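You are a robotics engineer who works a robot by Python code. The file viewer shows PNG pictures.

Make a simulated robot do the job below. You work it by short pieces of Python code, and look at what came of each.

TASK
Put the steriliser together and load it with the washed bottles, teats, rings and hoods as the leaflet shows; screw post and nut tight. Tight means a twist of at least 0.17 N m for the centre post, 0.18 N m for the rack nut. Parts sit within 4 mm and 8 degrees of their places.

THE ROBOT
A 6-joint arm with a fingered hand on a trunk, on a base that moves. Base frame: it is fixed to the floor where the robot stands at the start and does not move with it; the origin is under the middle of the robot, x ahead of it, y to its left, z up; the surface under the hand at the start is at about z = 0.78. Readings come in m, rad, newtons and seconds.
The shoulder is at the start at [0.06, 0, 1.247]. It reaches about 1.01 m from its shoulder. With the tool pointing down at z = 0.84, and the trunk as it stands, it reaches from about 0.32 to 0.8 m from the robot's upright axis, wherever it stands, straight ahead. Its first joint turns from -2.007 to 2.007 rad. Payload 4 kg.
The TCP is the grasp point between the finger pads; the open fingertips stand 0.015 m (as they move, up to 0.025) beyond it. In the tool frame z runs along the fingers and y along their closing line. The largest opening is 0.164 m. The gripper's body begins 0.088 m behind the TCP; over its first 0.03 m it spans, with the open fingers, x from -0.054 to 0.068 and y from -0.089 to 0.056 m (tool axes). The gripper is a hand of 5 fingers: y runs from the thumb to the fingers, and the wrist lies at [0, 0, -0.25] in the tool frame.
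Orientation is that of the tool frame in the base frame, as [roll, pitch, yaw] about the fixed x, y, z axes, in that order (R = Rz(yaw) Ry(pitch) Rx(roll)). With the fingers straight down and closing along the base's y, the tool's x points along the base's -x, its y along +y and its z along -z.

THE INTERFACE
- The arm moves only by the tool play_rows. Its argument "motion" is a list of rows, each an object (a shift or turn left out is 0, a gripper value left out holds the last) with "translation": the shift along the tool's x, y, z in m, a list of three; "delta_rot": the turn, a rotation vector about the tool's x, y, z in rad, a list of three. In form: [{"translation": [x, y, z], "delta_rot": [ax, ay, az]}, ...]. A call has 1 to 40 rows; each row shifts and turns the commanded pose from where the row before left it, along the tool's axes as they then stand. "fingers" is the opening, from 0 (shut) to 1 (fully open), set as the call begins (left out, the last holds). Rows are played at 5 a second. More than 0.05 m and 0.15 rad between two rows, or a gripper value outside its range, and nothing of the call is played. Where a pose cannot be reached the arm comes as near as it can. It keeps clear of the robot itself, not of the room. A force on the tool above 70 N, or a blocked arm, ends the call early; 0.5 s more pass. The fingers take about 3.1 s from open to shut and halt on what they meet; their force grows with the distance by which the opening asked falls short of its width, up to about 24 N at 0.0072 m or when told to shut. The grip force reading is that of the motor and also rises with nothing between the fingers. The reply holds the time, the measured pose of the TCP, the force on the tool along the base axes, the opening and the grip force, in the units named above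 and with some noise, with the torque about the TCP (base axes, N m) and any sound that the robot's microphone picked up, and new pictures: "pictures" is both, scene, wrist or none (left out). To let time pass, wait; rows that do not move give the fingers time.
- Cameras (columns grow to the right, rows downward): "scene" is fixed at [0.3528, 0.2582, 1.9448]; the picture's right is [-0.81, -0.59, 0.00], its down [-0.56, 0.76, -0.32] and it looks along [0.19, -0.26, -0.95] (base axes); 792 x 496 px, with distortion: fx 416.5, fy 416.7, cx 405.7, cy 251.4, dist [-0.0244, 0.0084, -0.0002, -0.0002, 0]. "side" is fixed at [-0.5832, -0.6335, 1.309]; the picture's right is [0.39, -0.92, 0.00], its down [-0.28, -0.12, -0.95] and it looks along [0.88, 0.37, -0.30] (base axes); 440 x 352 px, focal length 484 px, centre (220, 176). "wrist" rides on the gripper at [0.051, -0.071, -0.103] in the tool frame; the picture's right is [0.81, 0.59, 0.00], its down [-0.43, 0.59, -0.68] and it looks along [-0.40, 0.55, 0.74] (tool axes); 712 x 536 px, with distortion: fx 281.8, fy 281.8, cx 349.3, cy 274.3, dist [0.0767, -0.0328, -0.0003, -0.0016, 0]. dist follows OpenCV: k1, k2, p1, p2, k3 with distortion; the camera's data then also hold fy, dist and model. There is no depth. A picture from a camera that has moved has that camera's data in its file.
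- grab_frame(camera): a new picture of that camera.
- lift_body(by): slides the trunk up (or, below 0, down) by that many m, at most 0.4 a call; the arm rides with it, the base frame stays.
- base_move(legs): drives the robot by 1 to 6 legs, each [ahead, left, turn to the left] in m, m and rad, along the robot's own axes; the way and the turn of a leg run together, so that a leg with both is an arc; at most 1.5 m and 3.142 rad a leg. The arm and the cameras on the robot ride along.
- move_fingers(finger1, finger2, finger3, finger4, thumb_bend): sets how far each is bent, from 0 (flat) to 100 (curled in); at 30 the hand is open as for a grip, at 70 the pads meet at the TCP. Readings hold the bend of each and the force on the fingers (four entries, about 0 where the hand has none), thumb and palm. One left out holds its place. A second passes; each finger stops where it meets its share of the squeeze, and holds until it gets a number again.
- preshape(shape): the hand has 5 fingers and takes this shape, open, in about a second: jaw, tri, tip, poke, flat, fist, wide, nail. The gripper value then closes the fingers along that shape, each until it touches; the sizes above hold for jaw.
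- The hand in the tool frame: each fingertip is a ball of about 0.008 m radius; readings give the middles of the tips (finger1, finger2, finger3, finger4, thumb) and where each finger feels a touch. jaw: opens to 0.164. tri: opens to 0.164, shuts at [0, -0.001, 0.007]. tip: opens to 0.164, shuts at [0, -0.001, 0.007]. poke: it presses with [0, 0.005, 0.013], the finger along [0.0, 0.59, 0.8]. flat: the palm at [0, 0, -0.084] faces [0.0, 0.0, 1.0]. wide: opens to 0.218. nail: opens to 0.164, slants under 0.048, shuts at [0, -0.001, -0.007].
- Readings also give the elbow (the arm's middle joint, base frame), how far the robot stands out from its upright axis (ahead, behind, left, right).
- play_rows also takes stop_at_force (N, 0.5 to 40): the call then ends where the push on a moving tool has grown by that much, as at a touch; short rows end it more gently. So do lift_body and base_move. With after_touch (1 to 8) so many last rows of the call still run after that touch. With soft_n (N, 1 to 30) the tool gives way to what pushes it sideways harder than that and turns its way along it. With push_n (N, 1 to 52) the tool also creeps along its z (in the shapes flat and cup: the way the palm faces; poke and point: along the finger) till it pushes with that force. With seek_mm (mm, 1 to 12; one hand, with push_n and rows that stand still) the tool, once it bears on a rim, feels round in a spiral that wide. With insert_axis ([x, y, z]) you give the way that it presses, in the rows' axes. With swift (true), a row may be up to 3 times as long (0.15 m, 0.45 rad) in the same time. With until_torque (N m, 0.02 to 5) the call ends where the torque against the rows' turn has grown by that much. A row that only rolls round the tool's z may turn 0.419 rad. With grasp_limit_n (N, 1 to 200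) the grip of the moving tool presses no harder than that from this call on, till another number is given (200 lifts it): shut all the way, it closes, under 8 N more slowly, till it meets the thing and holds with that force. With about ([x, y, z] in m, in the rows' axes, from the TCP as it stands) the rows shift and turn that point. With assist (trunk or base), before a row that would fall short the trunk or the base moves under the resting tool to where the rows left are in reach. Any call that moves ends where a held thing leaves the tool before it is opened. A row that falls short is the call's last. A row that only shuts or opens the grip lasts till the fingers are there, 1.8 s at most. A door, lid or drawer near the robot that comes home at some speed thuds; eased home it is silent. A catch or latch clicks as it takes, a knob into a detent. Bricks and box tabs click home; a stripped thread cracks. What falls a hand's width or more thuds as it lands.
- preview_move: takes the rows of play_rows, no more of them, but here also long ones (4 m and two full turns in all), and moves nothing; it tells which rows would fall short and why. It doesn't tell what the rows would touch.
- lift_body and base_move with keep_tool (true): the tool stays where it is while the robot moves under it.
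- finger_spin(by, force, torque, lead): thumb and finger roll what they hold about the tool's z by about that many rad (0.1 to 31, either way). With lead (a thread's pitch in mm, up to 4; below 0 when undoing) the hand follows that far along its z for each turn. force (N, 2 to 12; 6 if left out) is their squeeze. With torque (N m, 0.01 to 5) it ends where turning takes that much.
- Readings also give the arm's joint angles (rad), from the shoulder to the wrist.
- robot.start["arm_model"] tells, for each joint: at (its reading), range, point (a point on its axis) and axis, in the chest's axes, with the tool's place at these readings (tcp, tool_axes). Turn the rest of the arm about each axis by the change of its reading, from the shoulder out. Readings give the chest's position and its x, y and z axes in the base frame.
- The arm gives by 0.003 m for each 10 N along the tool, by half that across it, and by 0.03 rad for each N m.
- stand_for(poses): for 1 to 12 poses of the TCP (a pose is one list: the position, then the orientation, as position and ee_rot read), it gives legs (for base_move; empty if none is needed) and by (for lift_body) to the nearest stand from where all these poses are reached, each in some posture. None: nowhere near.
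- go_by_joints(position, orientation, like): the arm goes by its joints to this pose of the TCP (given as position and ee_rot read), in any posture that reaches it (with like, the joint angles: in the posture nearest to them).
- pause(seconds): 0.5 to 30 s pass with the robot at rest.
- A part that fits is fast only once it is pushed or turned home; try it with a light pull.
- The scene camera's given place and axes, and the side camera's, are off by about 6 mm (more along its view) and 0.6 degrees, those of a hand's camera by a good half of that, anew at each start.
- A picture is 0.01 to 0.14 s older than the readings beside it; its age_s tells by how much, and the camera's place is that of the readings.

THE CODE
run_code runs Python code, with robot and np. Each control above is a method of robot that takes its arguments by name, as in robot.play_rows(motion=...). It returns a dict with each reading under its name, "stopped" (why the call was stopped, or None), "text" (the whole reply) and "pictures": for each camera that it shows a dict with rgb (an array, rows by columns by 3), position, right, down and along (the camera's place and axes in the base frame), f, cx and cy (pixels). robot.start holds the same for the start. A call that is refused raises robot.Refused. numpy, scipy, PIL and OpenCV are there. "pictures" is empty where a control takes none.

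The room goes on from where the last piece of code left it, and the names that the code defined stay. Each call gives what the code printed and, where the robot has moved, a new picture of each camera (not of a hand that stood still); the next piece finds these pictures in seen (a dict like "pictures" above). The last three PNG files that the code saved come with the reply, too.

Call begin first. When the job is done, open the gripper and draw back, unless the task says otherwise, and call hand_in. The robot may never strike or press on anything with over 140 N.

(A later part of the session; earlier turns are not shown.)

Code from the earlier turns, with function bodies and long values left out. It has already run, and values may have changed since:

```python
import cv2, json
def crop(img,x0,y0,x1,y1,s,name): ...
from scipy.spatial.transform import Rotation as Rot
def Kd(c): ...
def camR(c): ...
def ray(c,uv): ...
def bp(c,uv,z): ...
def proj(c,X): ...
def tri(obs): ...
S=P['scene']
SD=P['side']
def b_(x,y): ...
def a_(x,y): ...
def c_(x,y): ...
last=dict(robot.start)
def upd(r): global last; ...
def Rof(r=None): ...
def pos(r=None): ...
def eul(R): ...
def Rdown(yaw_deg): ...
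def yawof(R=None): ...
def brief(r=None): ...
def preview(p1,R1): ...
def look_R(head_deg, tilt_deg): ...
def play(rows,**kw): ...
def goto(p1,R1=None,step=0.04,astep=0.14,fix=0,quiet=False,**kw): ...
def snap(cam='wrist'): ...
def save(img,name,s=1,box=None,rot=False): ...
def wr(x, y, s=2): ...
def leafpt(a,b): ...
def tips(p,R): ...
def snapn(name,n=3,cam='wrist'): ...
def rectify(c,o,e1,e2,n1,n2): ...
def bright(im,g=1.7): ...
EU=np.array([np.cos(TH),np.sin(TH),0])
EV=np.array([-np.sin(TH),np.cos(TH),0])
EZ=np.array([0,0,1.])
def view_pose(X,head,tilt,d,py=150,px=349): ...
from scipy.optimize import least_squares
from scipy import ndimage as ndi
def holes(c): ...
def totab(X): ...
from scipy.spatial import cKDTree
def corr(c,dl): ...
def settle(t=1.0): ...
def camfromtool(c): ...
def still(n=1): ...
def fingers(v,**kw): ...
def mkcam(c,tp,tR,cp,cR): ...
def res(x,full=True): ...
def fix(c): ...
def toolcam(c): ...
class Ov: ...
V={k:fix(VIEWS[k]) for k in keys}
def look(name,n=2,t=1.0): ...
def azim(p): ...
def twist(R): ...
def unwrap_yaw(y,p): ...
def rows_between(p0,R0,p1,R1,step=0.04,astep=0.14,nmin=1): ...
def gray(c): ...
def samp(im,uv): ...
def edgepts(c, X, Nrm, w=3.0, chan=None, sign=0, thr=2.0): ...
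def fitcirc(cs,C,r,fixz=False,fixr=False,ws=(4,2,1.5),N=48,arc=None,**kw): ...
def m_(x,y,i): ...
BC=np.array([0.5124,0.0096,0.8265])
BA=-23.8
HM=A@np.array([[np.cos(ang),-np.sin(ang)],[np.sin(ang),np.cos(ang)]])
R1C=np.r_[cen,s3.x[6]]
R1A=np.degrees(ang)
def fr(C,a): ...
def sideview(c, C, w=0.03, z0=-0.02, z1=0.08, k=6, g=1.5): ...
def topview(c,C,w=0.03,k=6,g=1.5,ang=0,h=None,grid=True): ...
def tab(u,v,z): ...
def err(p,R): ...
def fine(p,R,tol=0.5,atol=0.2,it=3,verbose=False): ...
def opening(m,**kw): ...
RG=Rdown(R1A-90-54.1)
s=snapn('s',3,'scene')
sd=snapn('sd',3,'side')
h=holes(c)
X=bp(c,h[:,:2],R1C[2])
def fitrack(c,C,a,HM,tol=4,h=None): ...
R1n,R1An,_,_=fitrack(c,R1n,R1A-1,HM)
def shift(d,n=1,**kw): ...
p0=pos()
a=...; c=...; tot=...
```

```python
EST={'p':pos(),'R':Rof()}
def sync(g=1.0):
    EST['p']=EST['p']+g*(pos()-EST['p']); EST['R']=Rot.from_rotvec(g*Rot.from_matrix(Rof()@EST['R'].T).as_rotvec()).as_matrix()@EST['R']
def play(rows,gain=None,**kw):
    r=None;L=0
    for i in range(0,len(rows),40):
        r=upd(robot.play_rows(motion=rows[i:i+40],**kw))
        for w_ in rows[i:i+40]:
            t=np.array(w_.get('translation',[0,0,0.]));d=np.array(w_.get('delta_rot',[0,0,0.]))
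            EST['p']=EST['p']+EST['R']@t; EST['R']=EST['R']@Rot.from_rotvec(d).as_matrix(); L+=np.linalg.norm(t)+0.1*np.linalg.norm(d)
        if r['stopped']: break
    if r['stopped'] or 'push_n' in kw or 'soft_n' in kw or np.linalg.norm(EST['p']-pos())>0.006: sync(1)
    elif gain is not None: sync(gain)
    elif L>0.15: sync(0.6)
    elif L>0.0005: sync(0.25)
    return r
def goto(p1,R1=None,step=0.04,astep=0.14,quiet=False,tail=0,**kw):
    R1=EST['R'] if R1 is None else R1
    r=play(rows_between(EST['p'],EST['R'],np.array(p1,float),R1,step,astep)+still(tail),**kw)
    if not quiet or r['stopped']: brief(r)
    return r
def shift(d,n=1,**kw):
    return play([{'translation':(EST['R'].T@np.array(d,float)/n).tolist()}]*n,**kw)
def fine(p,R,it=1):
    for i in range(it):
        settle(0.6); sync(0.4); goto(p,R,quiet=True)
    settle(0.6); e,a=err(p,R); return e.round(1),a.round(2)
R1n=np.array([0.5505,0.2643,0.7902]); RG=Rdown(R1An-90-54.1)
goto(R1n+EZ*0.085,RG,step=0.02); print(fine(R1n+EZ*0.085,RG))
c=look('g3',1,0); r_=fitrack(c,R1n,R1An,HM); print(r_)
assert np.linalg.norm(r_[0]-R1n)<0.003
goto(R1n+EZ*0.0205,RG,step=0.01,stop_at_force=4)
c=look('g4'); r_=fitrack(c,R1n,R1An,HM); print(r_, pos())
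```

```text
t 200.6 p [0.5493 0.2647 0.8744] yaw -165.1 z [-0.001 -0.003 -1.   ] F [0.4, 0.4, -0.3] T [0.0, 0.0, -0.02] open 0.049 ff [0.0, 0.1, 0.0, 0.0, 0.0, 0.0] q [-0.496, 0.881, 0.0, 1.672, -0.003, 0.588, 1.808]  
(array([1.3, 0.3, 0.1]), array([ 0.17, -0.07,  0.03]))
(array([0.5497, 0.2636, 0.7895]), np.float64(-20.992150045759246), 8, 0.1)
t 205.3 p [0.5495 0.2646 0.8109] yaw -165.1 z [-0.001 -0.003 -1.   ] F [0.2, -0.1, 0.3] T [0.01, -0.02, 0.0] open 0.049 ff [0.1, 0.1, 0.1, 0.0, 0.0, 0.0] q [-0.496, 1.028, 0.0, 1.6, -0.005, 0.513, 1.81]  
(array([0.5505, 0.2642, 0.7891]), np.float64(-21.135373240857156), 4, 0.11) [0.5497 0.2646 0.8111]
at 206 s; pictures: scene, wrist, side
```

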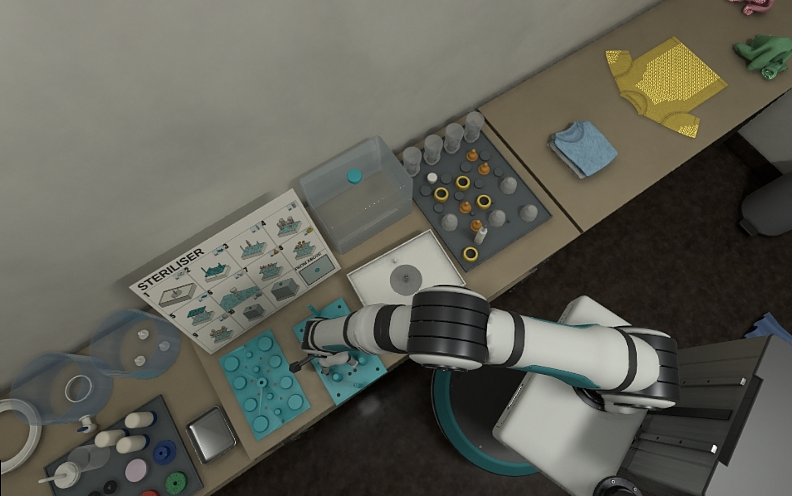

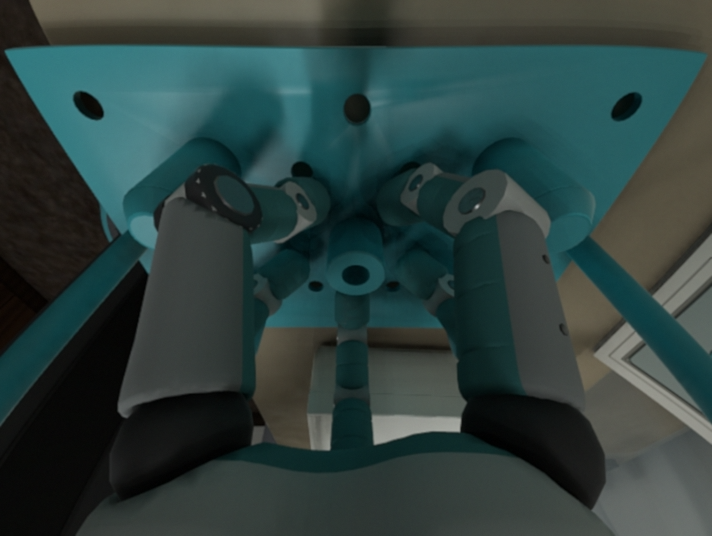

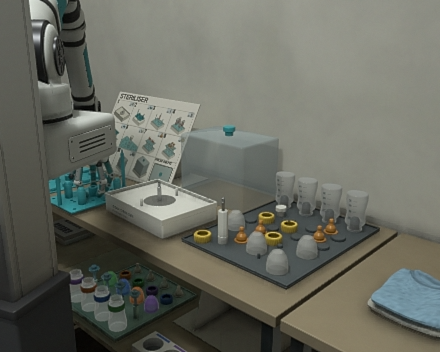

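```python
def hand():
    t=np.array(last['fingertips']); print('open',last['opening'],'grip',last['finger_force'],'ff',last['finger forces'],'r',(np.hypot(t[:,0],t[:,1])*1000).round(1),'z',(t[:,2]*1000).round(1),'F',last.get('mean force',last['wrist_force']),'T',last['wrist_torque'])
fingers(0.0,grasp_limit_n=6); settle(); hand()
fingers(0.0,grasp_limit_n=20); settle(); hand(); print(last['text'])
shift([0,0,0.02],4); settle(); hand()
c=look('g5',2,0)
def holes2(c,k=45,amax=900):
    im=c['rgbf']; t=((im[...,1]+im[...,2])/2-im[...,0])/(im.mean(2)+10)
    bg=cv2.morphologyEx(t,cv2.MORPH_CLOSE,cv2.getStructuringElement(cv2.MORPH_ELLIPSE,(k,k)))
    t=(im[...,1]+im[...,2])/2-im[...,0]
    bg=cv2.morphologyEx(t,cv2.MORPH_CLOSE,cv2.getStructuringElement(cv2.MORPH_ELLIPSE,(k,k)))
    a=np.clip(1-t/np.maximum(bg,1),0,1.0)*(bg>12)
    lab,n=ndi.label(a>0.6); out=[]
    for i in range(1,n+1):
        m=lab==i
        if not 10<=m.sum()<=amax: continue
        m2=ndi.binary_dilation(m,iterations=2); wgt=np.clip((a-0.25)/0.5,0,1)*m2
        yy,xx=np.nonzero(m2); ww=wgt[yy,xx]
        out.append((np.sum(xx*ww)/ww.sum(),np.sum(yy*ww)/ww.sum(),ww.sum()))
    return np.array(out)
print(holes2(c).round(1))
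```

```text
open 0.0228 grip 4.1 ff [4.3, 4.7, 4.1, 3.3, 4.1, 0.1] r [20.  20.8 20.2 18.7 19.1] z [7.2 6.6 7.7 6.8 6. ] F [0.23, -0.56, -0.15] T [-0.01, 0.0, -0.01]
open 0.023 grip 13.9 ff [12.5, 13.1, 12.5, 10.8, 13.0, 0.0] r [20.5 19.6 19.2 18.  17.7] z [6.  6.4 5.8 5.7 6.4] F [-0.13, -0.18, 0.12] T [0.03, 0.0, -0.03]
time: 210.7
position: [0.5496, 0.2645, 0.8107]
ee_rot: [3.139, 0.002, 0.26]
wrist_force: [-1.4, 0.0, 0.0]
mean force: [-0.13, -0.18, 0.12]
wrist_torque: [0.03, 0.0, -0.03]
opening: 0.023
finger_force: 13.9
shape: jaw
bend: [65.0, 65.0, 65.0, 66.0, 64.0]
finger forces: [12.5, 13.1, 12.5, 10.8, 13.0, 0.0]
fingertips: [[0.0196, -0.0061, 0.006], [0.0111, 0.0162, 0.0064], [-0.0124, 0.0147, 0.0058], [-0.017, -0.0058, 0.0057], [0.0002, -0.0177, 0.0064]]
touch: [[0.0147, -0.0045, 0.0059], [0.0073, 0.0128, 0.006], [-0.0074, 0.0106, 0.0055], [-0.0121, -0.0039, 0.0062], [0.0015, -0.0126, 0.0062]]
joint angles: [-0.496, 1.028, 0.0, 1.6, -0.005, 0.511, 1.81]
elbow: [0.3443, 0.1508, 1.3947]
trunk travel left (down, up): [-0.775, 0.215]
robot x, y, heading: [0.0005, -0.0006, -0.001]
stands out: [0.611, 0.308, 0.374, 0.308]
chest position: [0.003, 0.0031, 1.2472]
chest axes: [[1.0, 0.0, -0.0018], [0.0, 1.0, -0.002], [0.0018, 0.002, 1.0]]
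open 0.0231 grip 19.8 ff [18.1, 19.0, 18.0, 15.3, 18.8, 0.0] r [19.7 19.6 18.1 17.8 17.7] z [5.9 6.4 5.8 6.1 6.4] F [0.22, -0.07, -2.76] T [-0.02, -0.02, 0.0]
[[704.9  61.  238.1]
 [  5.3  70.3 223.3]
 [623.6 102.6 485.3]
 [354.7 107.7 617. ]
 [ 86.  108.1 556.7]
 [408.5 170.  213.7]
 [299.9 171.4 276.1]
 [409.6 196.   75.1]
 [247.7 202.1 298.2]
 [320.9 238.7 803.5]
 [353.3 222.7  28.8]
 [389.5 226.6 126.3]
 [281.2 241.1 355.6]
 [595.4 232.5  94.9]
 [362.1 235.1  68.3]
 [112.7 240.5  80.3]
 [338.9 251.7  47.3]
 [389.2 261.2  82.8]
 [573.6 268.  227.3]
 [136.1 274.5 247.8]
 [355.2 275.4 262.1]
 [295.3 273.2  26.5]
 [415.5 292.4 447.9]
 [292.5 291.8 417.8]
 [318.8 286.6  25. ]
 [351.2 324.5 713.6]
 [709.4 326.9  23. ]
 [279.4 330.5  27.6]
 [708.7 342.5  59.6]
 [  3.7 351.4  71.7]
 [351.6 384.  306. ]
 [456.3 426.  229.2]
 [379.8 437.6 171.1]
 [323.8 445.6 115.9]]
at 213 s; pictures: scene, wrist, side
```

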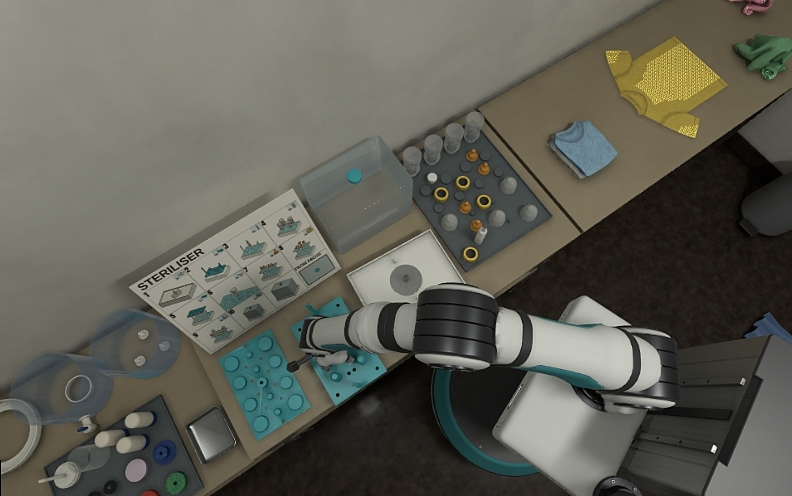

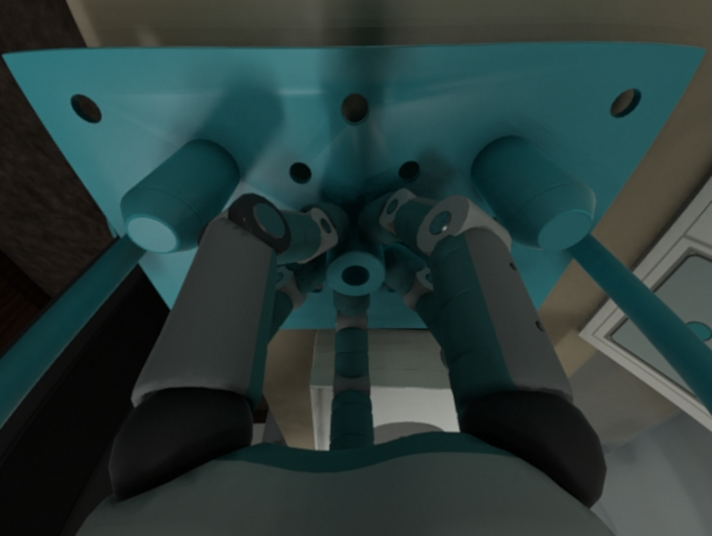

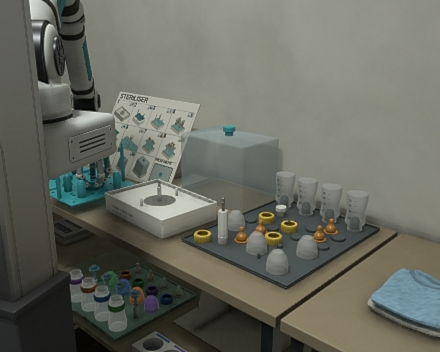

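```python
def fit6(c,C,a,M,uv):
    def T(x): return Rot.from_rotvec(x[3:]).as_matrix()
    x0=np.r_[C,0,0,np.radians(a)]
    M=np.array(M,float); d,j=cKDTree(proj(c,C+M@T(x0).T)).query(uv)
    s=least_squares(lambda x:(proj(c,x[:3]+M[j]@T(x).T)-uv).ravel(),x0,x_scale=0.001)
    return s.x[:3],T(s.x),s.fun.round(2)
M1=np.r_[np.c_[HM,np.zeros(14)],[[0,0,0.0292]]]
uv=np.array([[623.6,102.6],[354.7,107.7],[86,108.1],[408.5,170],[299.9,171.4],[355.2,275.4]])
C,Rr,e=fit6(c,pos()-EZ*0.021,R1An,M1,uv); print(C,Rot.from_matrix(Rr).as_euler('xyz',degrees=True),e)
print('in hand',(C-pos())*1000, yawof())
print(fitrack(c,C,R1An,HM,h=uv[:5]))
HOLD=(c['tR'].T@(C-c['tp']),c['tR'].T@Rr)
goto([0.555,0.262,0.94],step=0.02)
RB=Rdown(BA-54.1)
goto([0.535,0.16,0.95],Rdown(-120),step=0.02,astep=0.08,quiet=True)
goto([BC[0],BC[1],0.94],RB,step=0.02,astep=0.08)
print(fine([BC[0],BC[1],0.94],RB)); c=look('g6',2,0); hand()
```

```text
[0.5504 0.2636 0.8097] [  1.1778   0.4556 -20.4853] [-0.03 -0.56 -0.28  0.91 -0.06 -0.51  0.24  0.36  0.31 -0.03 -0.09 -0.17]
in hand [  0.7199  -0.3401 -22.1886] -165.10280022991412
(array([0.5503, 0.2636, 0.8104]), np.float64(-20.5205120100862), 3, 0.06)
t 214.6 p [0.555  0.2621 0.9405] yaw -165.1 z [-0.001 -0.003 -1.   ] F [1.0, 0.7, -2.1] T [-0.05, 0.01, -0.01] open 0.0231 ff [17.9, 19.6, 18.1, 14.8, 19.8, 0.0] q [-0.487, 0.752, 0.0, 1.696, -0.003, 0.691, 1.801]  
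t 219.7 p [0.5121 0.0084 0.9397] yaw -77.6 z [-0.    -0.002 -1.   ] F [-0.2, 0.1, -2.4] T [-0.01, -0.01, 0.02] open 0.0228 ff [18.4, 21.1, 18.6, 14.2, 20.9, 0.0] q [-0.017, 0.559, 0.0, 2.075, 0.002, 0.506, -0.201]  
(array([-1.3, -0.7, -0.6]), array([ 0.06, -0.02, -0.29]))
open 0.0228 grip 20.0 ff [18.6, 21.3, 18.7, 14.2, 20.9, 0.1] r [19.7 18.4 18.1 17.4 17.7] z [5.9 5.5 5.8 6.1 6.4] F [-0.16, 0.06, -2.51] T [0.0, -0.02, 0.0]
at 222 s; pictures: scene, wrist, side
```

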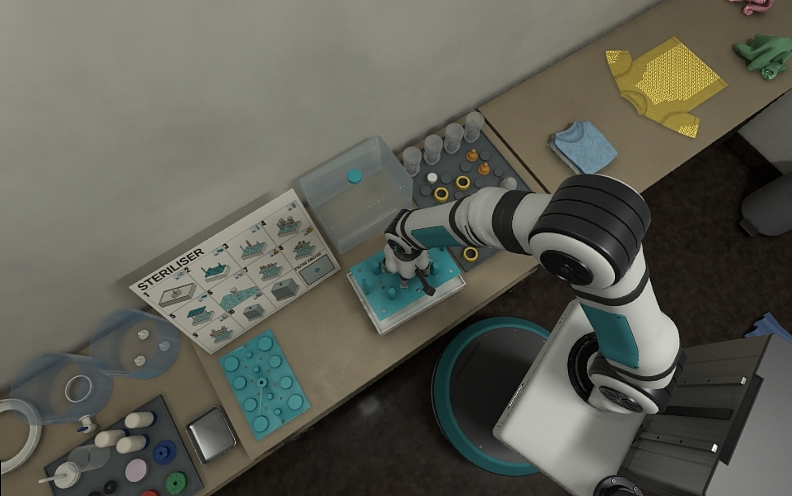

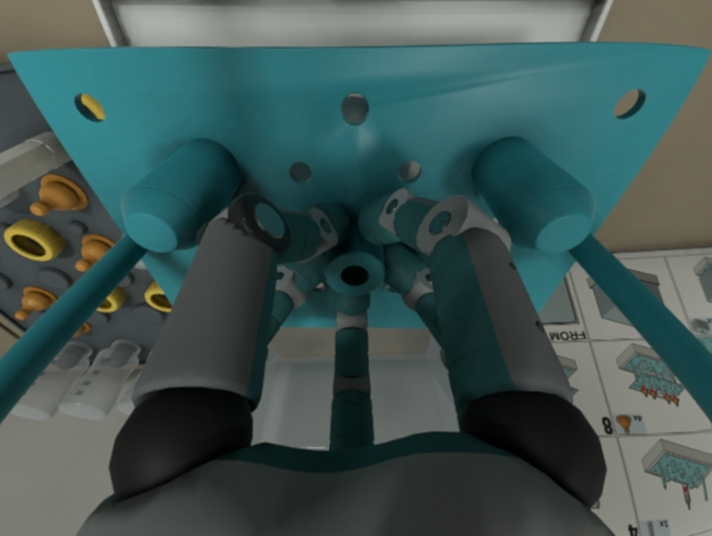

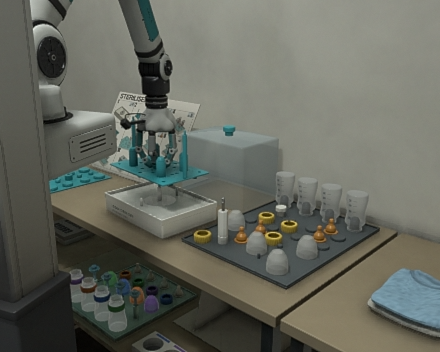

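```python
B=fr(BC,BA)
def rect(f,a,b,z,n=25):
    P_=[f(a,b,z),f(a,-b,z),f(-a,-b,z),f(-a,b,z),f(a,b,z)]
    return np.concatenate([np.linspace(P_[i],P_[i+1],n) for i in range(4)])
C=c['tp']+c['tR']@HOLD[0]; Rr=c['tR']@HOLD[1]
teal=lambda im:(im[...,1]+im[...,2])/2-im[...,0]
print(C,Rot.from_matrix(Rr).as_euler('xyz',degrees=True))
uvs=[]
for j in range(14):
    X=C+Rr@M1[j]; q=proj(c,X)
    if q[1]<180:
        x,e,n=fitcirc([c],X,0.004,fixz=True,ws=(6,3,2),chan=teal,sign=1,thr=1); print(j,x,e,n); uvs.append(proj(c,x[:3]))
x,e,n=fitcirc([c],C+Rr@M1[14],0.0062,fixz=True,ws=(4,2),sign=1,thr=1); print(x,e,n); uvs.append(proj(c,x[:3]))
C,Rr,e=fit6(c,C,BA+90,M1,np.array(uvs)); print(C,Rot.from_matrix(Rr).as_euler('xyz',degrees=True),e, (C-pos())*1000)
o=Ov(c,(0,0,712,340),2.4); o.dots(rect(B,0.093,0.1335,0.0085,60)); o.dots(rect(lambda *p:C+Rr@np.array(p),0.119,0.0765,0,60),'yellow'); o.save('a.png')
s=snapn('s',2,'scene'); save(bright(np.hstack([S['rgb'][220:345,335:480],s['rgb'][220:345,335:480]]),1.3),'b.png',5)
```

```text
[0.514  0.011  0.9184] [ 1.3598  0.5146 67.0066]
0 [0.4985 0.1264 0.9189 0.0037] 0.55 43
2 [ 0.4209 -0.056   0.9207  0.0047] 0.09 48
4 [0.4592 0.0343 0.9198 0.0051] 0.13 48
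6 [0.4913 0.0469 0.919  0.0048] 0.27 48
8 [0.4723 0.0027 0.9195 0.0048] 0.09 47
[0.5148 0.0105 0.9476 0.0064] 0.07 48
[0.5142 0.011  0.9196] [ 0.0668 -0.2842 67.1245] [-0.02  0.07  0.05 -0.05 -0.25  0.46 -0.13 -0.58  0.15 -0.66  0.24  0.7 ] [  0.5329   0.7264 -21.033 ]
at 222 s; pictures: a.png, b.png
```

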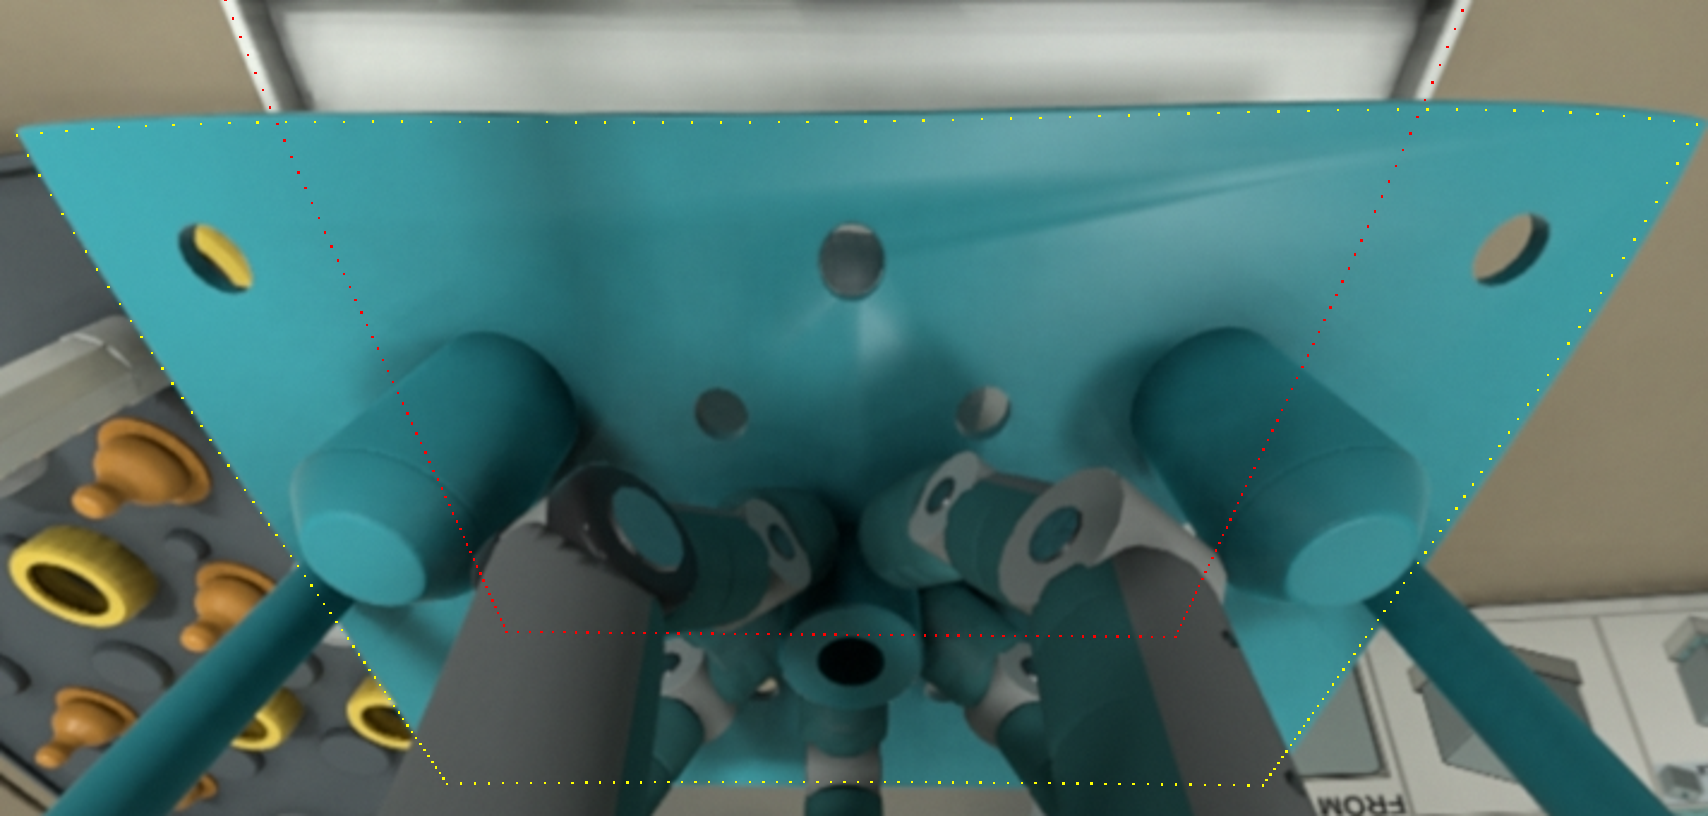

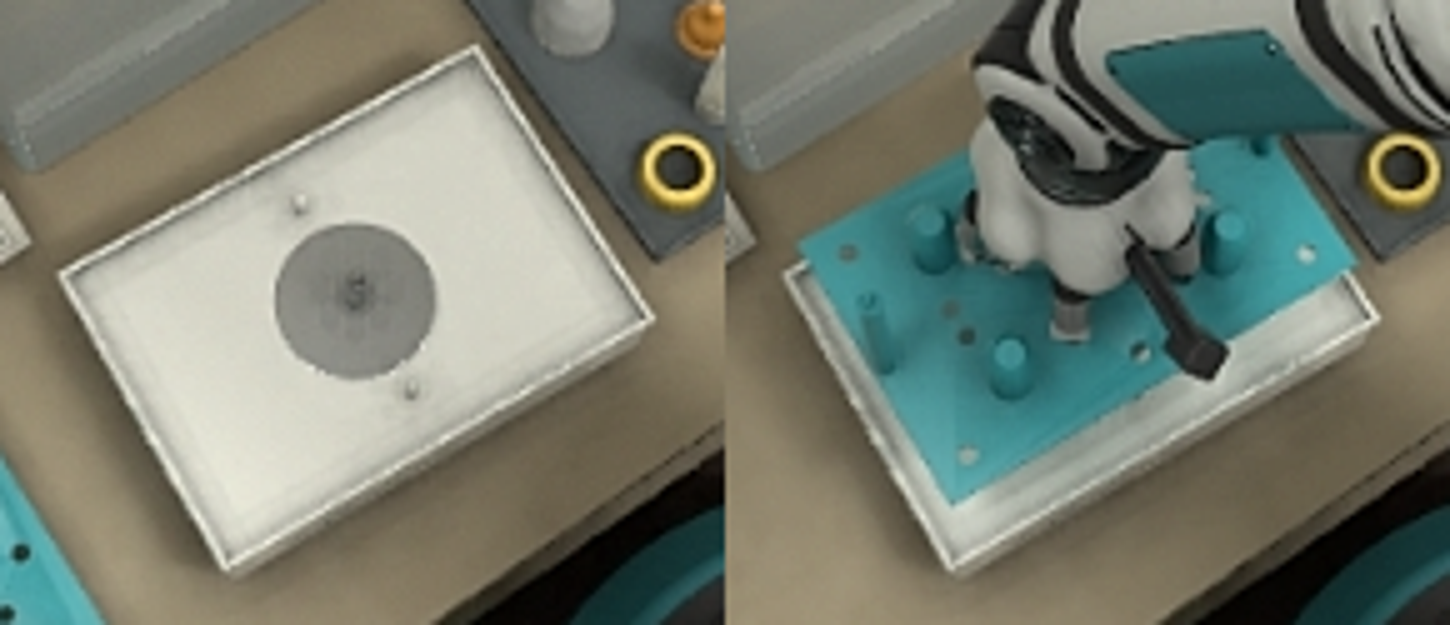

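```python
sync(0.5)
RB=Rdown(yawof()-0.9)
pt=np.array([BC[0]-0.0005,BC[1]-0.0006,0.91])
goto(pt,RB,step=0.01); print(fine(pt,RB))
goto([pt[0],pt[1],0.882],RB,step=0.003,stop_at_force=4); hand()
c=look('g7',2); hand(); brief()
```

```text
t 222.9 p [0.5122 0.0092 0.9092] yaw -78.7 z [ 0.003  0.004 -1.   ] F [-0.4, 0.7, -2.4] T [-0.03, -0.03, 0.01] open 0.0228 ff [18.0, 21.3, 18.6, 14.1, 20.8, 0.1] q [-0.016, 0.634, 0.0, 2.065, 0.01, 0.44, -0.19]  
(array([-0.3,  0.2, -0.5]), array([-0.21,  0.17,  0.19]))
t 227.3 p [0.5133 0.0089 0.8824] yaw -78.7 z [ 0.002  0.001 -1.   ] F [-0.7, -0.1, -2.1] T [0.0, 0.0, -0.01] open 0.0228 ff [18.3, 21.2, 19.2, 14.0, 20.6, 0.0] q [-0.016, 0.702, 0.0, 2.044, 0.009, 0.394, -0.188]  
open 0.0228 grip 20.0 ff [18.3, 21.2, 19.2, 14.0, 20.6, 0.0] r [19.7 18.4 18.1 17.4 17.7] z [5.9 5.5 5.8 6.1 6.4] F [-0.7, -0.1, -2.1] T [0.0, 0.0, -0.01]
open 0.0228 grip 20.3 ff [18.6, 21.4, 19.2, 14.7, 20.6, 0.1] r [19.7 18.4 18.1 17.4 17.7] z [5.9 5.5 5.8 6.1 6.4] F [-0.08, -0.24, -2.39] T [0.02, 0.0, -0.01]
t 228.3 p [0.5132 0.0089 0.8824] yaw -78.7 z [ 0.002  0.001 -1.   ] F [1.7, -0.2, -2.7] T [0.02, 0.0, -0.01] open 0.0228 ff [18.6, 21.4, 19.2, 14.7, 20.6, 0.1] q [-0.016, 0.702, 0.0, 2.044, 0.009, 0.394, -0.188]
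at 228 s; pictures: scene, wrist, side
```

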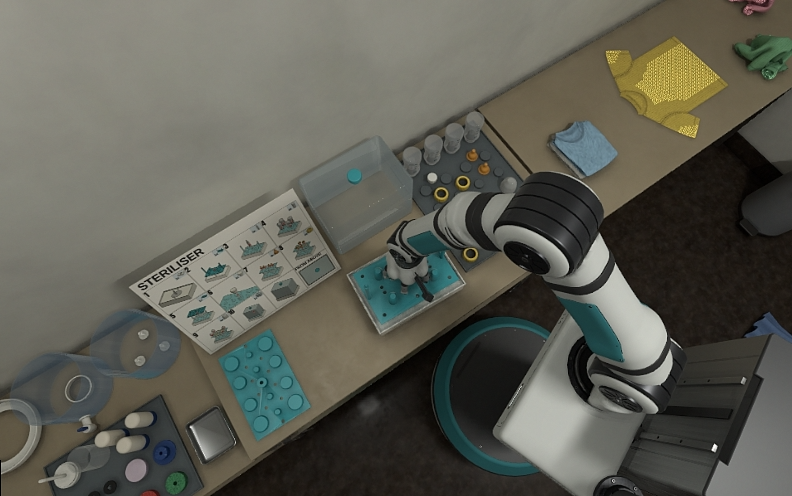

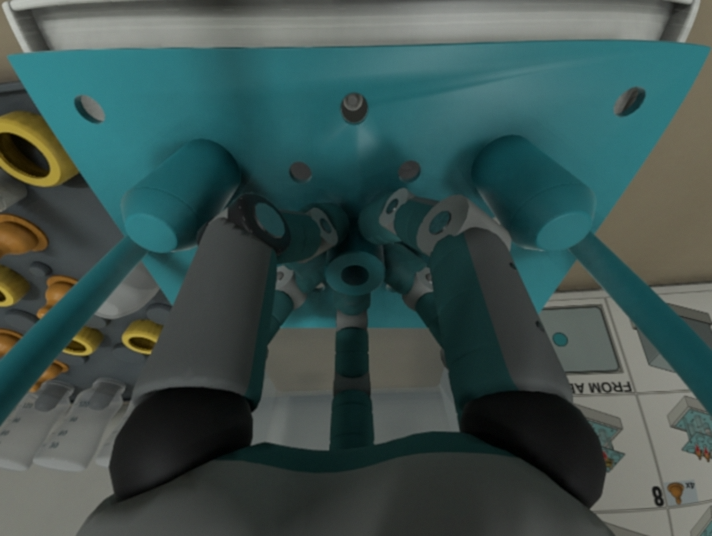

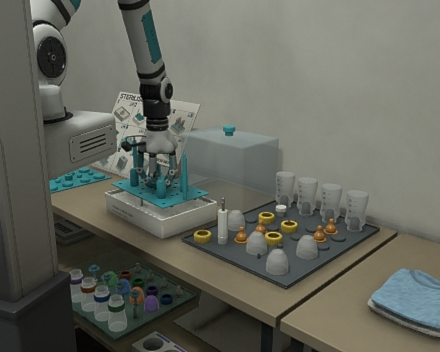

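```python
goto([pt[0],pt[1],0.845],RB,step=0.002,stop_at_force=5); print(last['text'][:200])
c=look('g8',2); hand(); brief()
save(bright(c['rgb'],1.5),'a.png',4,box=(250,20,460,320))
```

```text
t 231.7 p [0.5129 0.0083 0.8587] yaw -78.6 z [-0.001  0.002 -1.   ] F [-0.8, 0.2, -1.0] T [-0.04, 0.04, -0.08] open 0.0228 ff [18.3, 21.8, 19.4, 15.3, 21.1, 0.1] q [-0.017, 0.764, 0.0, 2.019, 0.005, 0.356, -0.185] STOP: stopped in row 15: the force on the tool changed by as much as was asked; the commanded pose now lies on the row's line, as far along as the tool got
time: 231.7
position: [0.5129, 0.0083, 0.8587]
ee_rot: [-3.141, -0.002, 1.769]
wrist_force: [-0.8, 0.2, -1.0]
wrist_torque: [-0.04, 0.04, -0.08]
opening: 0.0228
finger_force: 20.1
shape: jaw
bend: [65
open 0.0228 grip 20.3 ff [18.2, 21.5, 19.1, 15.4, 20.1, 0.1] r [19.7 18.4 18.1 17.4 17.7] z [5.9 5.5 5.8 6.1 6.4] F [0.06, -0.68, 0.17] T [-0.04, 0.05, -0.02]
t 232.7 p [0.5129 0.0084 0.8587] yaw -78.6 z [-0.001  0.002 -1.   ] F [-0.8, -0.6, -0.1] T [-0.04, 0.05, -0.02] open 0.0228 ff [18.2, 21.5, 19.1, 15.4, 20.1, 0.1] q [-0.017, 0.764, 0.0, 2.019, 0.005, 0.356, -0.185]
at 233 s; pictures: scene, wrist, side, a.png
```

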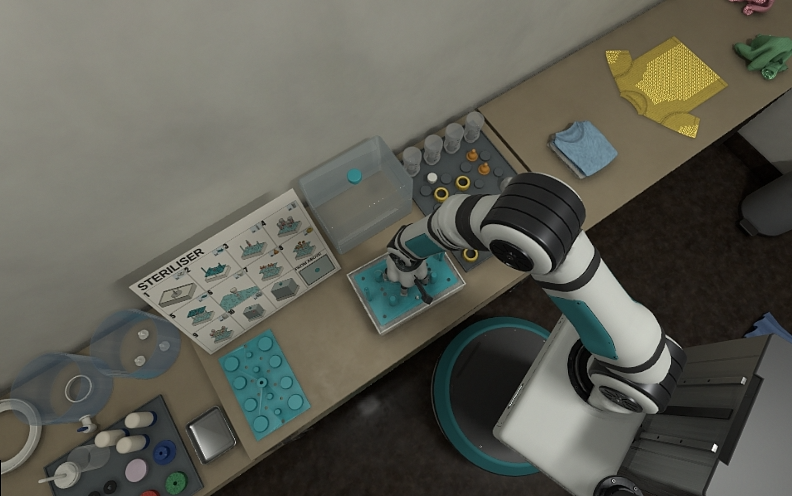

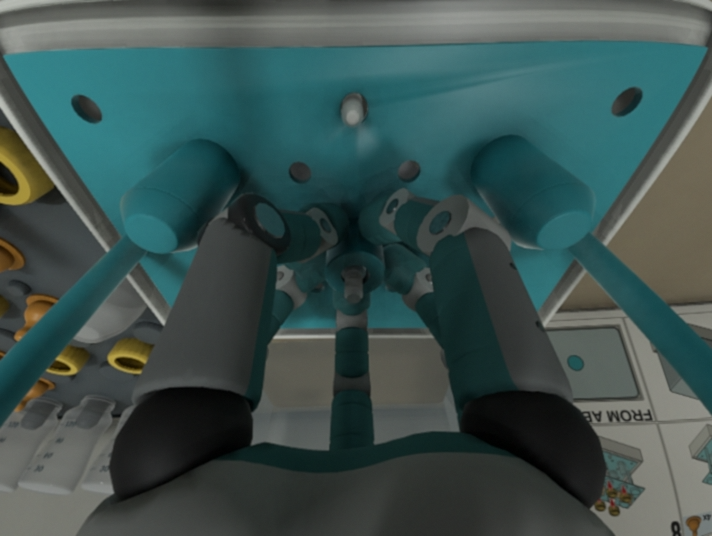

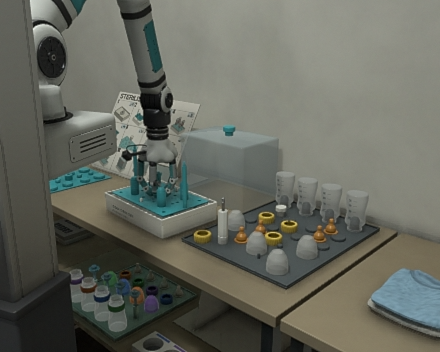

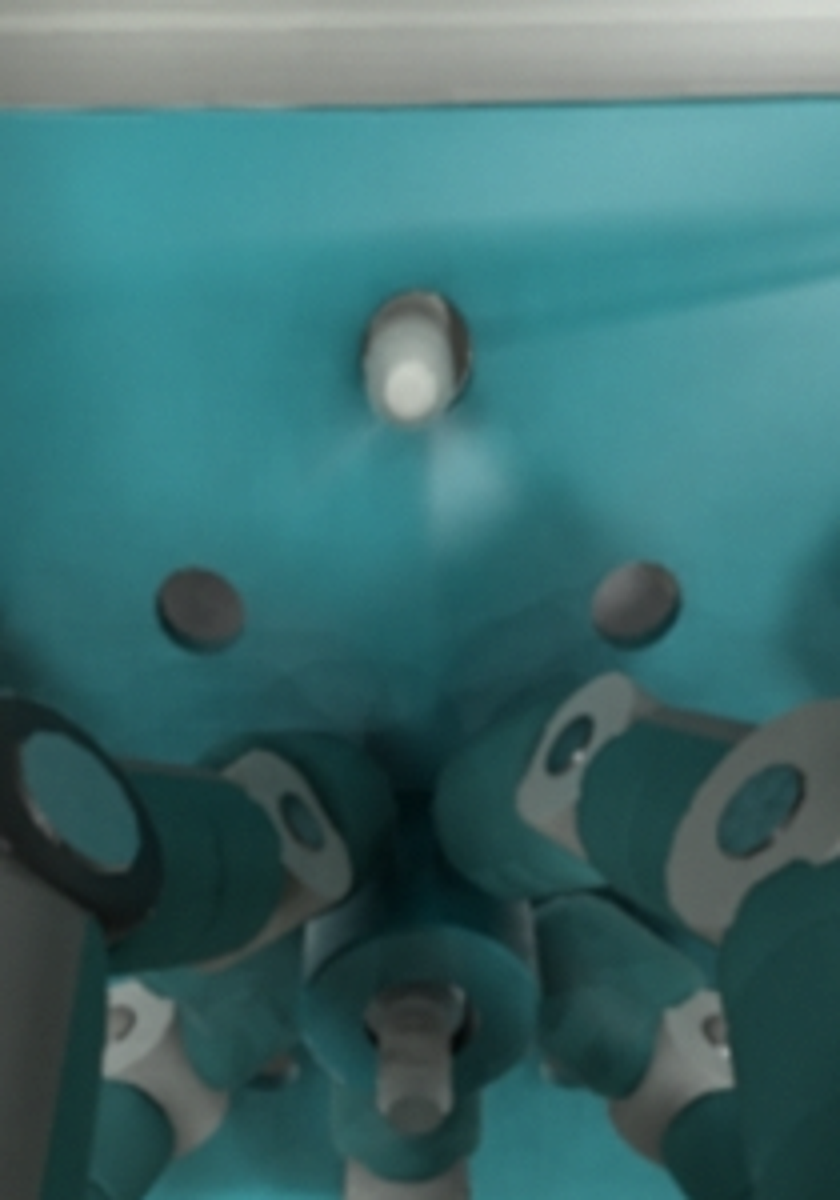

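```python
shift([0,0,-0.003],3,stop_at_force=8); settle(0.5); hand(); print(pos())
opening(0.048); settle(0.5)
goto([pt[0],pt[1],0.99],RB,step=0.02)
upd(robot.preshape(shape='wide'))
for i,(h,t,d,py) in enumerate([(BA,0,0.275,150),(BA-90,0,0.31,190)]):
    p,R=view_pose(BC+EZ*0.012,h,t,d,py); assert p[2]>0.975,p
    goto(p,R,quiet=True); c=look('k%d'%i); print(fitrack(c,BC+EZ*0.011,BA+90,HM))
save(np.hstack([sideview(V[k],BC,0.025,0.01,0.08,8) for k in('k0','k1','b0','b1')]),'a.png')
```

```text
open 0.0228 grip 20.4 ff [18.7, 22.2, 19.5, 15.1, 20.2, 0.0] r [19.7 18.4 18.1 17.4 17.7] z [5.9 5.5 5.8 6.1 6.4] F [0.57, 0.86, 4.4] T [-0.05, 0.02, -0.05]
[0.5129 0.0083 0.8585]
t 238.5 p [0.5122 0.0098 0.9898] yaw -78.6 z [ 0.     0.002 -1.   ] F [0.7, -0.7, -0.3] T [-0.03, 0.01, -0.02] open 0.0487 ff [0.0, 0.1, 0.0, 0.0, 0.0, 0.1] q [-0.017, 0.44, 0.0, 2.089, 0.005, 0.609, -0.185]  
(array([0.5122, 0.0117, 0.8387]), np.float64(66.39328043428446), 13, 0.1)
(array([0.5112, 0.0108, 0.8399]), np.float64(66.34904865321128), 12, 0.06)
at 245 s; pictures: scene, wrist, side, a.png
```

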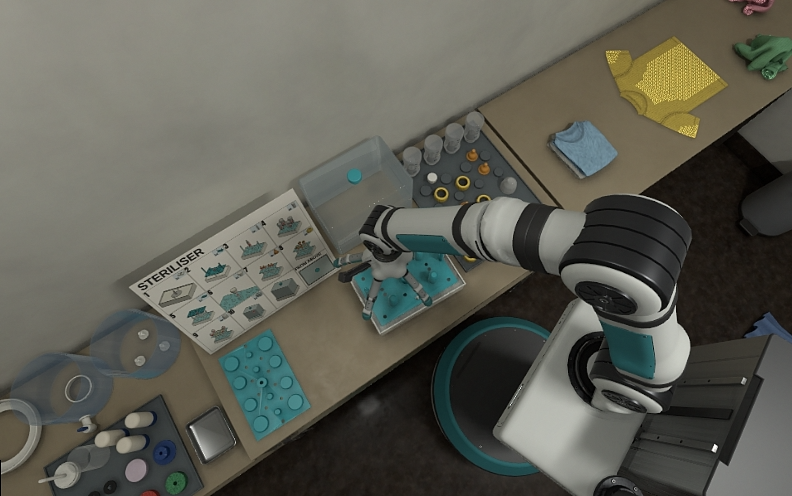

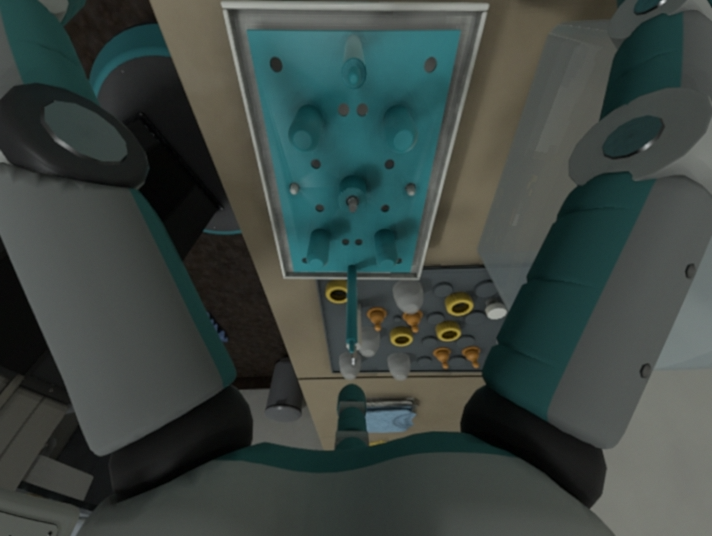

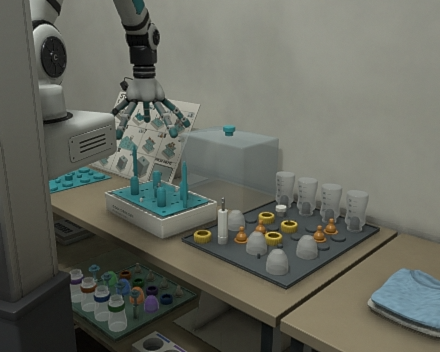

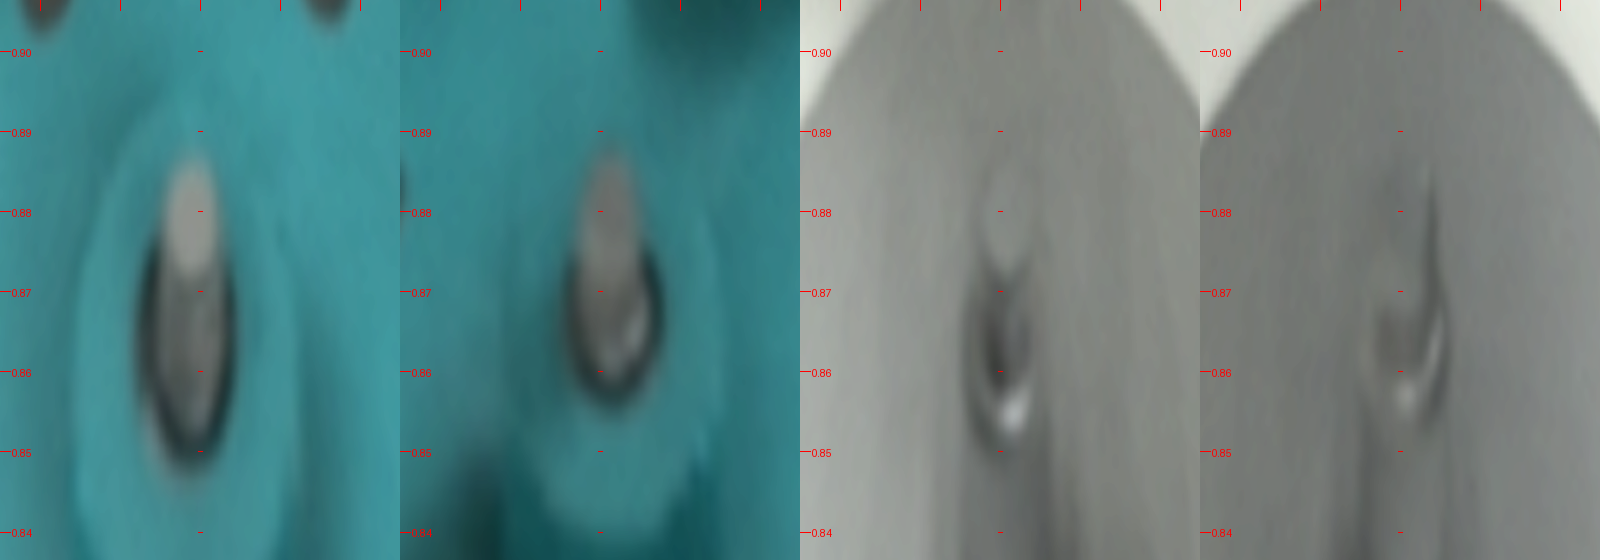

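```python
def mp(i,x,y): return (130+(x-855*(i%2)+.5)/1.9-.5,(y-722*(i//2)+.5)/1.9-.5)
PT,e=tri([(V['m0'],mp(0,337,349)),(V['m1'],mp(1,1521,238)),(V['m2'],mp(2,579,1237))]);print(PT,e,totab(PT))
goto([0.47,-0.10,1.04],Rdown(-120),quiet=True)
for i,(h,t,d,py) in enumerate([(-110,10,0.27,230),(-20,5,0.27,230)]):
    p,R=view_pose([PT[0],PT[1],0.85],h,t,d,py); tp=tips(p,R); print(p,tp[:,2].min()); 
    p[2]+=max(0,0.995-tp[:,2].min())
    goto(p,R,quiet=True); c=look('p%d'%i)
save(np.hstack([sideview(V[k],[PT[0],PT[1],0.78],0.025,-0.02,0.14,6) for k in('p0','p1','m0','m1','m2')]),'a.png')
save(np.hstack([topview(V[k],[PT[0],PT[1],0.877],0.025,6) for k in('p0','p1','m0','m1','m2')]),'b.png')
```

```text
[ 0.4167 -0.2211  0.8989] [array([0.8, 0.6]), array([ 1.2, -1.3]), array([-0.2, -0.1])] [ 0.4667 -0.0685  0.8989]
[ 0.4452 -0.1439  0.9592] 0.9529662885328456
[ 0.3488 -0.196   0.966 ] 0.9680079629152527
at 253 s; pictures: scene, wrist, side, a.png, b.png
```

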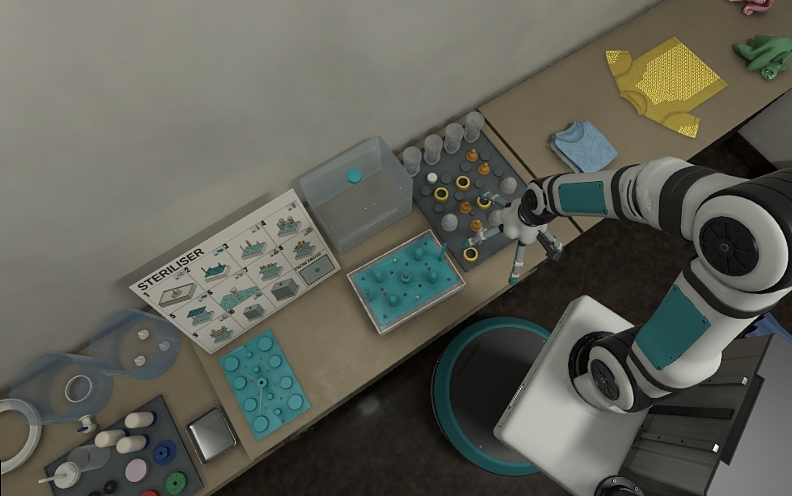

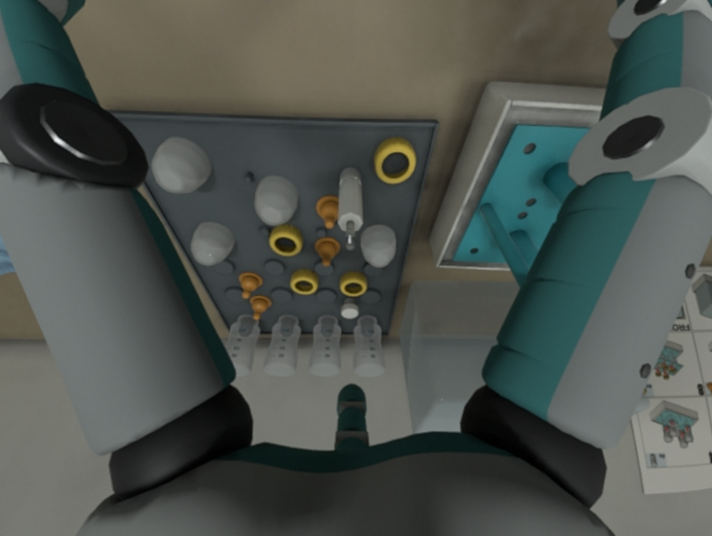

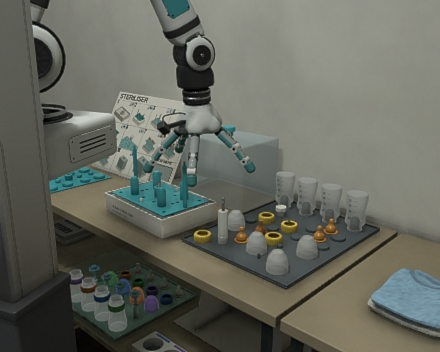

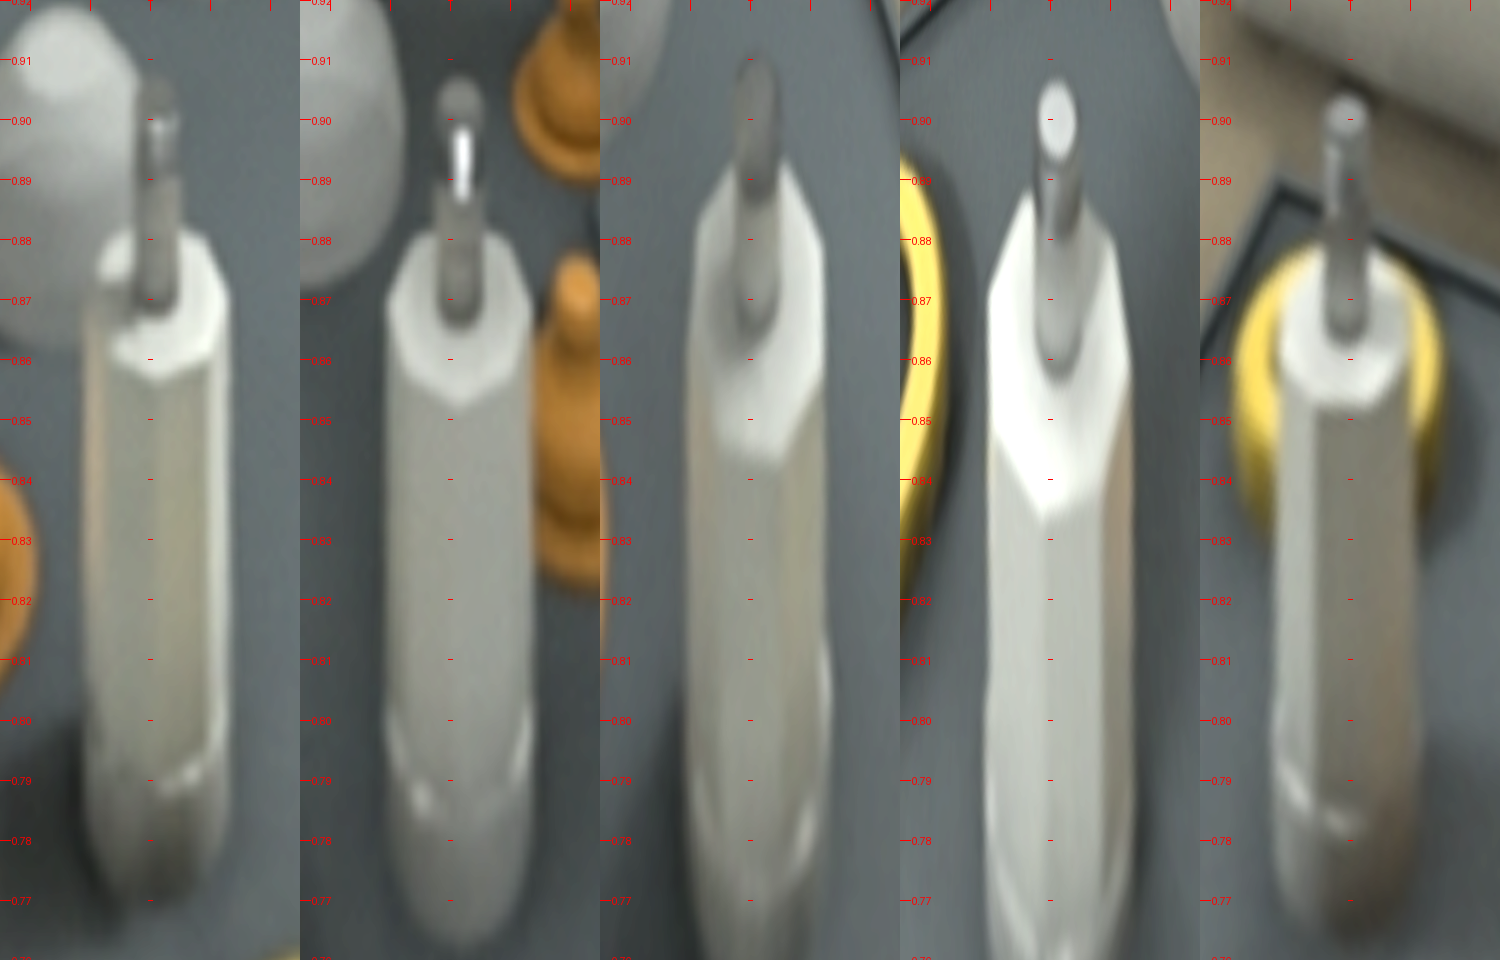

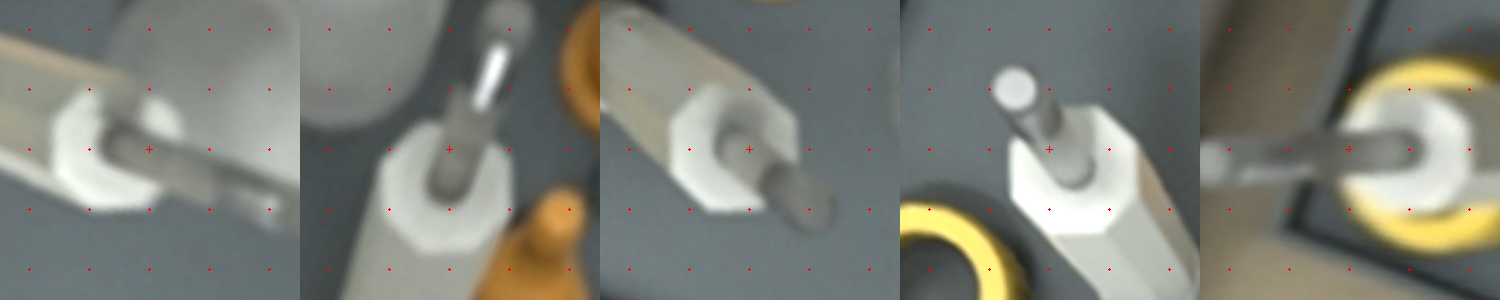

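```python
PP=np.array([0.4152,-0.2222,0.869])
upd(robot.preshape(shape='jaw')); opening(0.046)
RP=Rdown(-74)
goto([PP[0],PP[1],0.99],RP,quiet=True)
goto([PP[0],PP[1],0.935],RP,step=0.02); print(fine([PP[0],PP[1],0.935],RP))
c=look('p2',2,0)
o=Ov(c,(270,130,440,310),5); o.circ(PP,0.0115); o.circ(PP+EZ*0.033,0.0035); o.circ(PP-EZ*0.085,0.012); o.save('a.png')
```

```text
t 259.4 p [ 0.4165 -0.2212  0.9327] yaw -74.3 z [-0.002 -0.    -1.   ] F [-0.2, 0.6, -0.5] T [-0.02, 0.0, 0.0] open 0.046 ff [0.0, 0.1, 0.0, 0.0, 0.0, 0.0] q [0.557, 0.524, 0.0, 2.175, -0.003, 0.44, -0.831]  
(array([ 0.2, -0.7,  0. ]), array([ 0.02, -0.09,  0.29]))
at 261 s; pictures: scene, wrist, side, a.png
```

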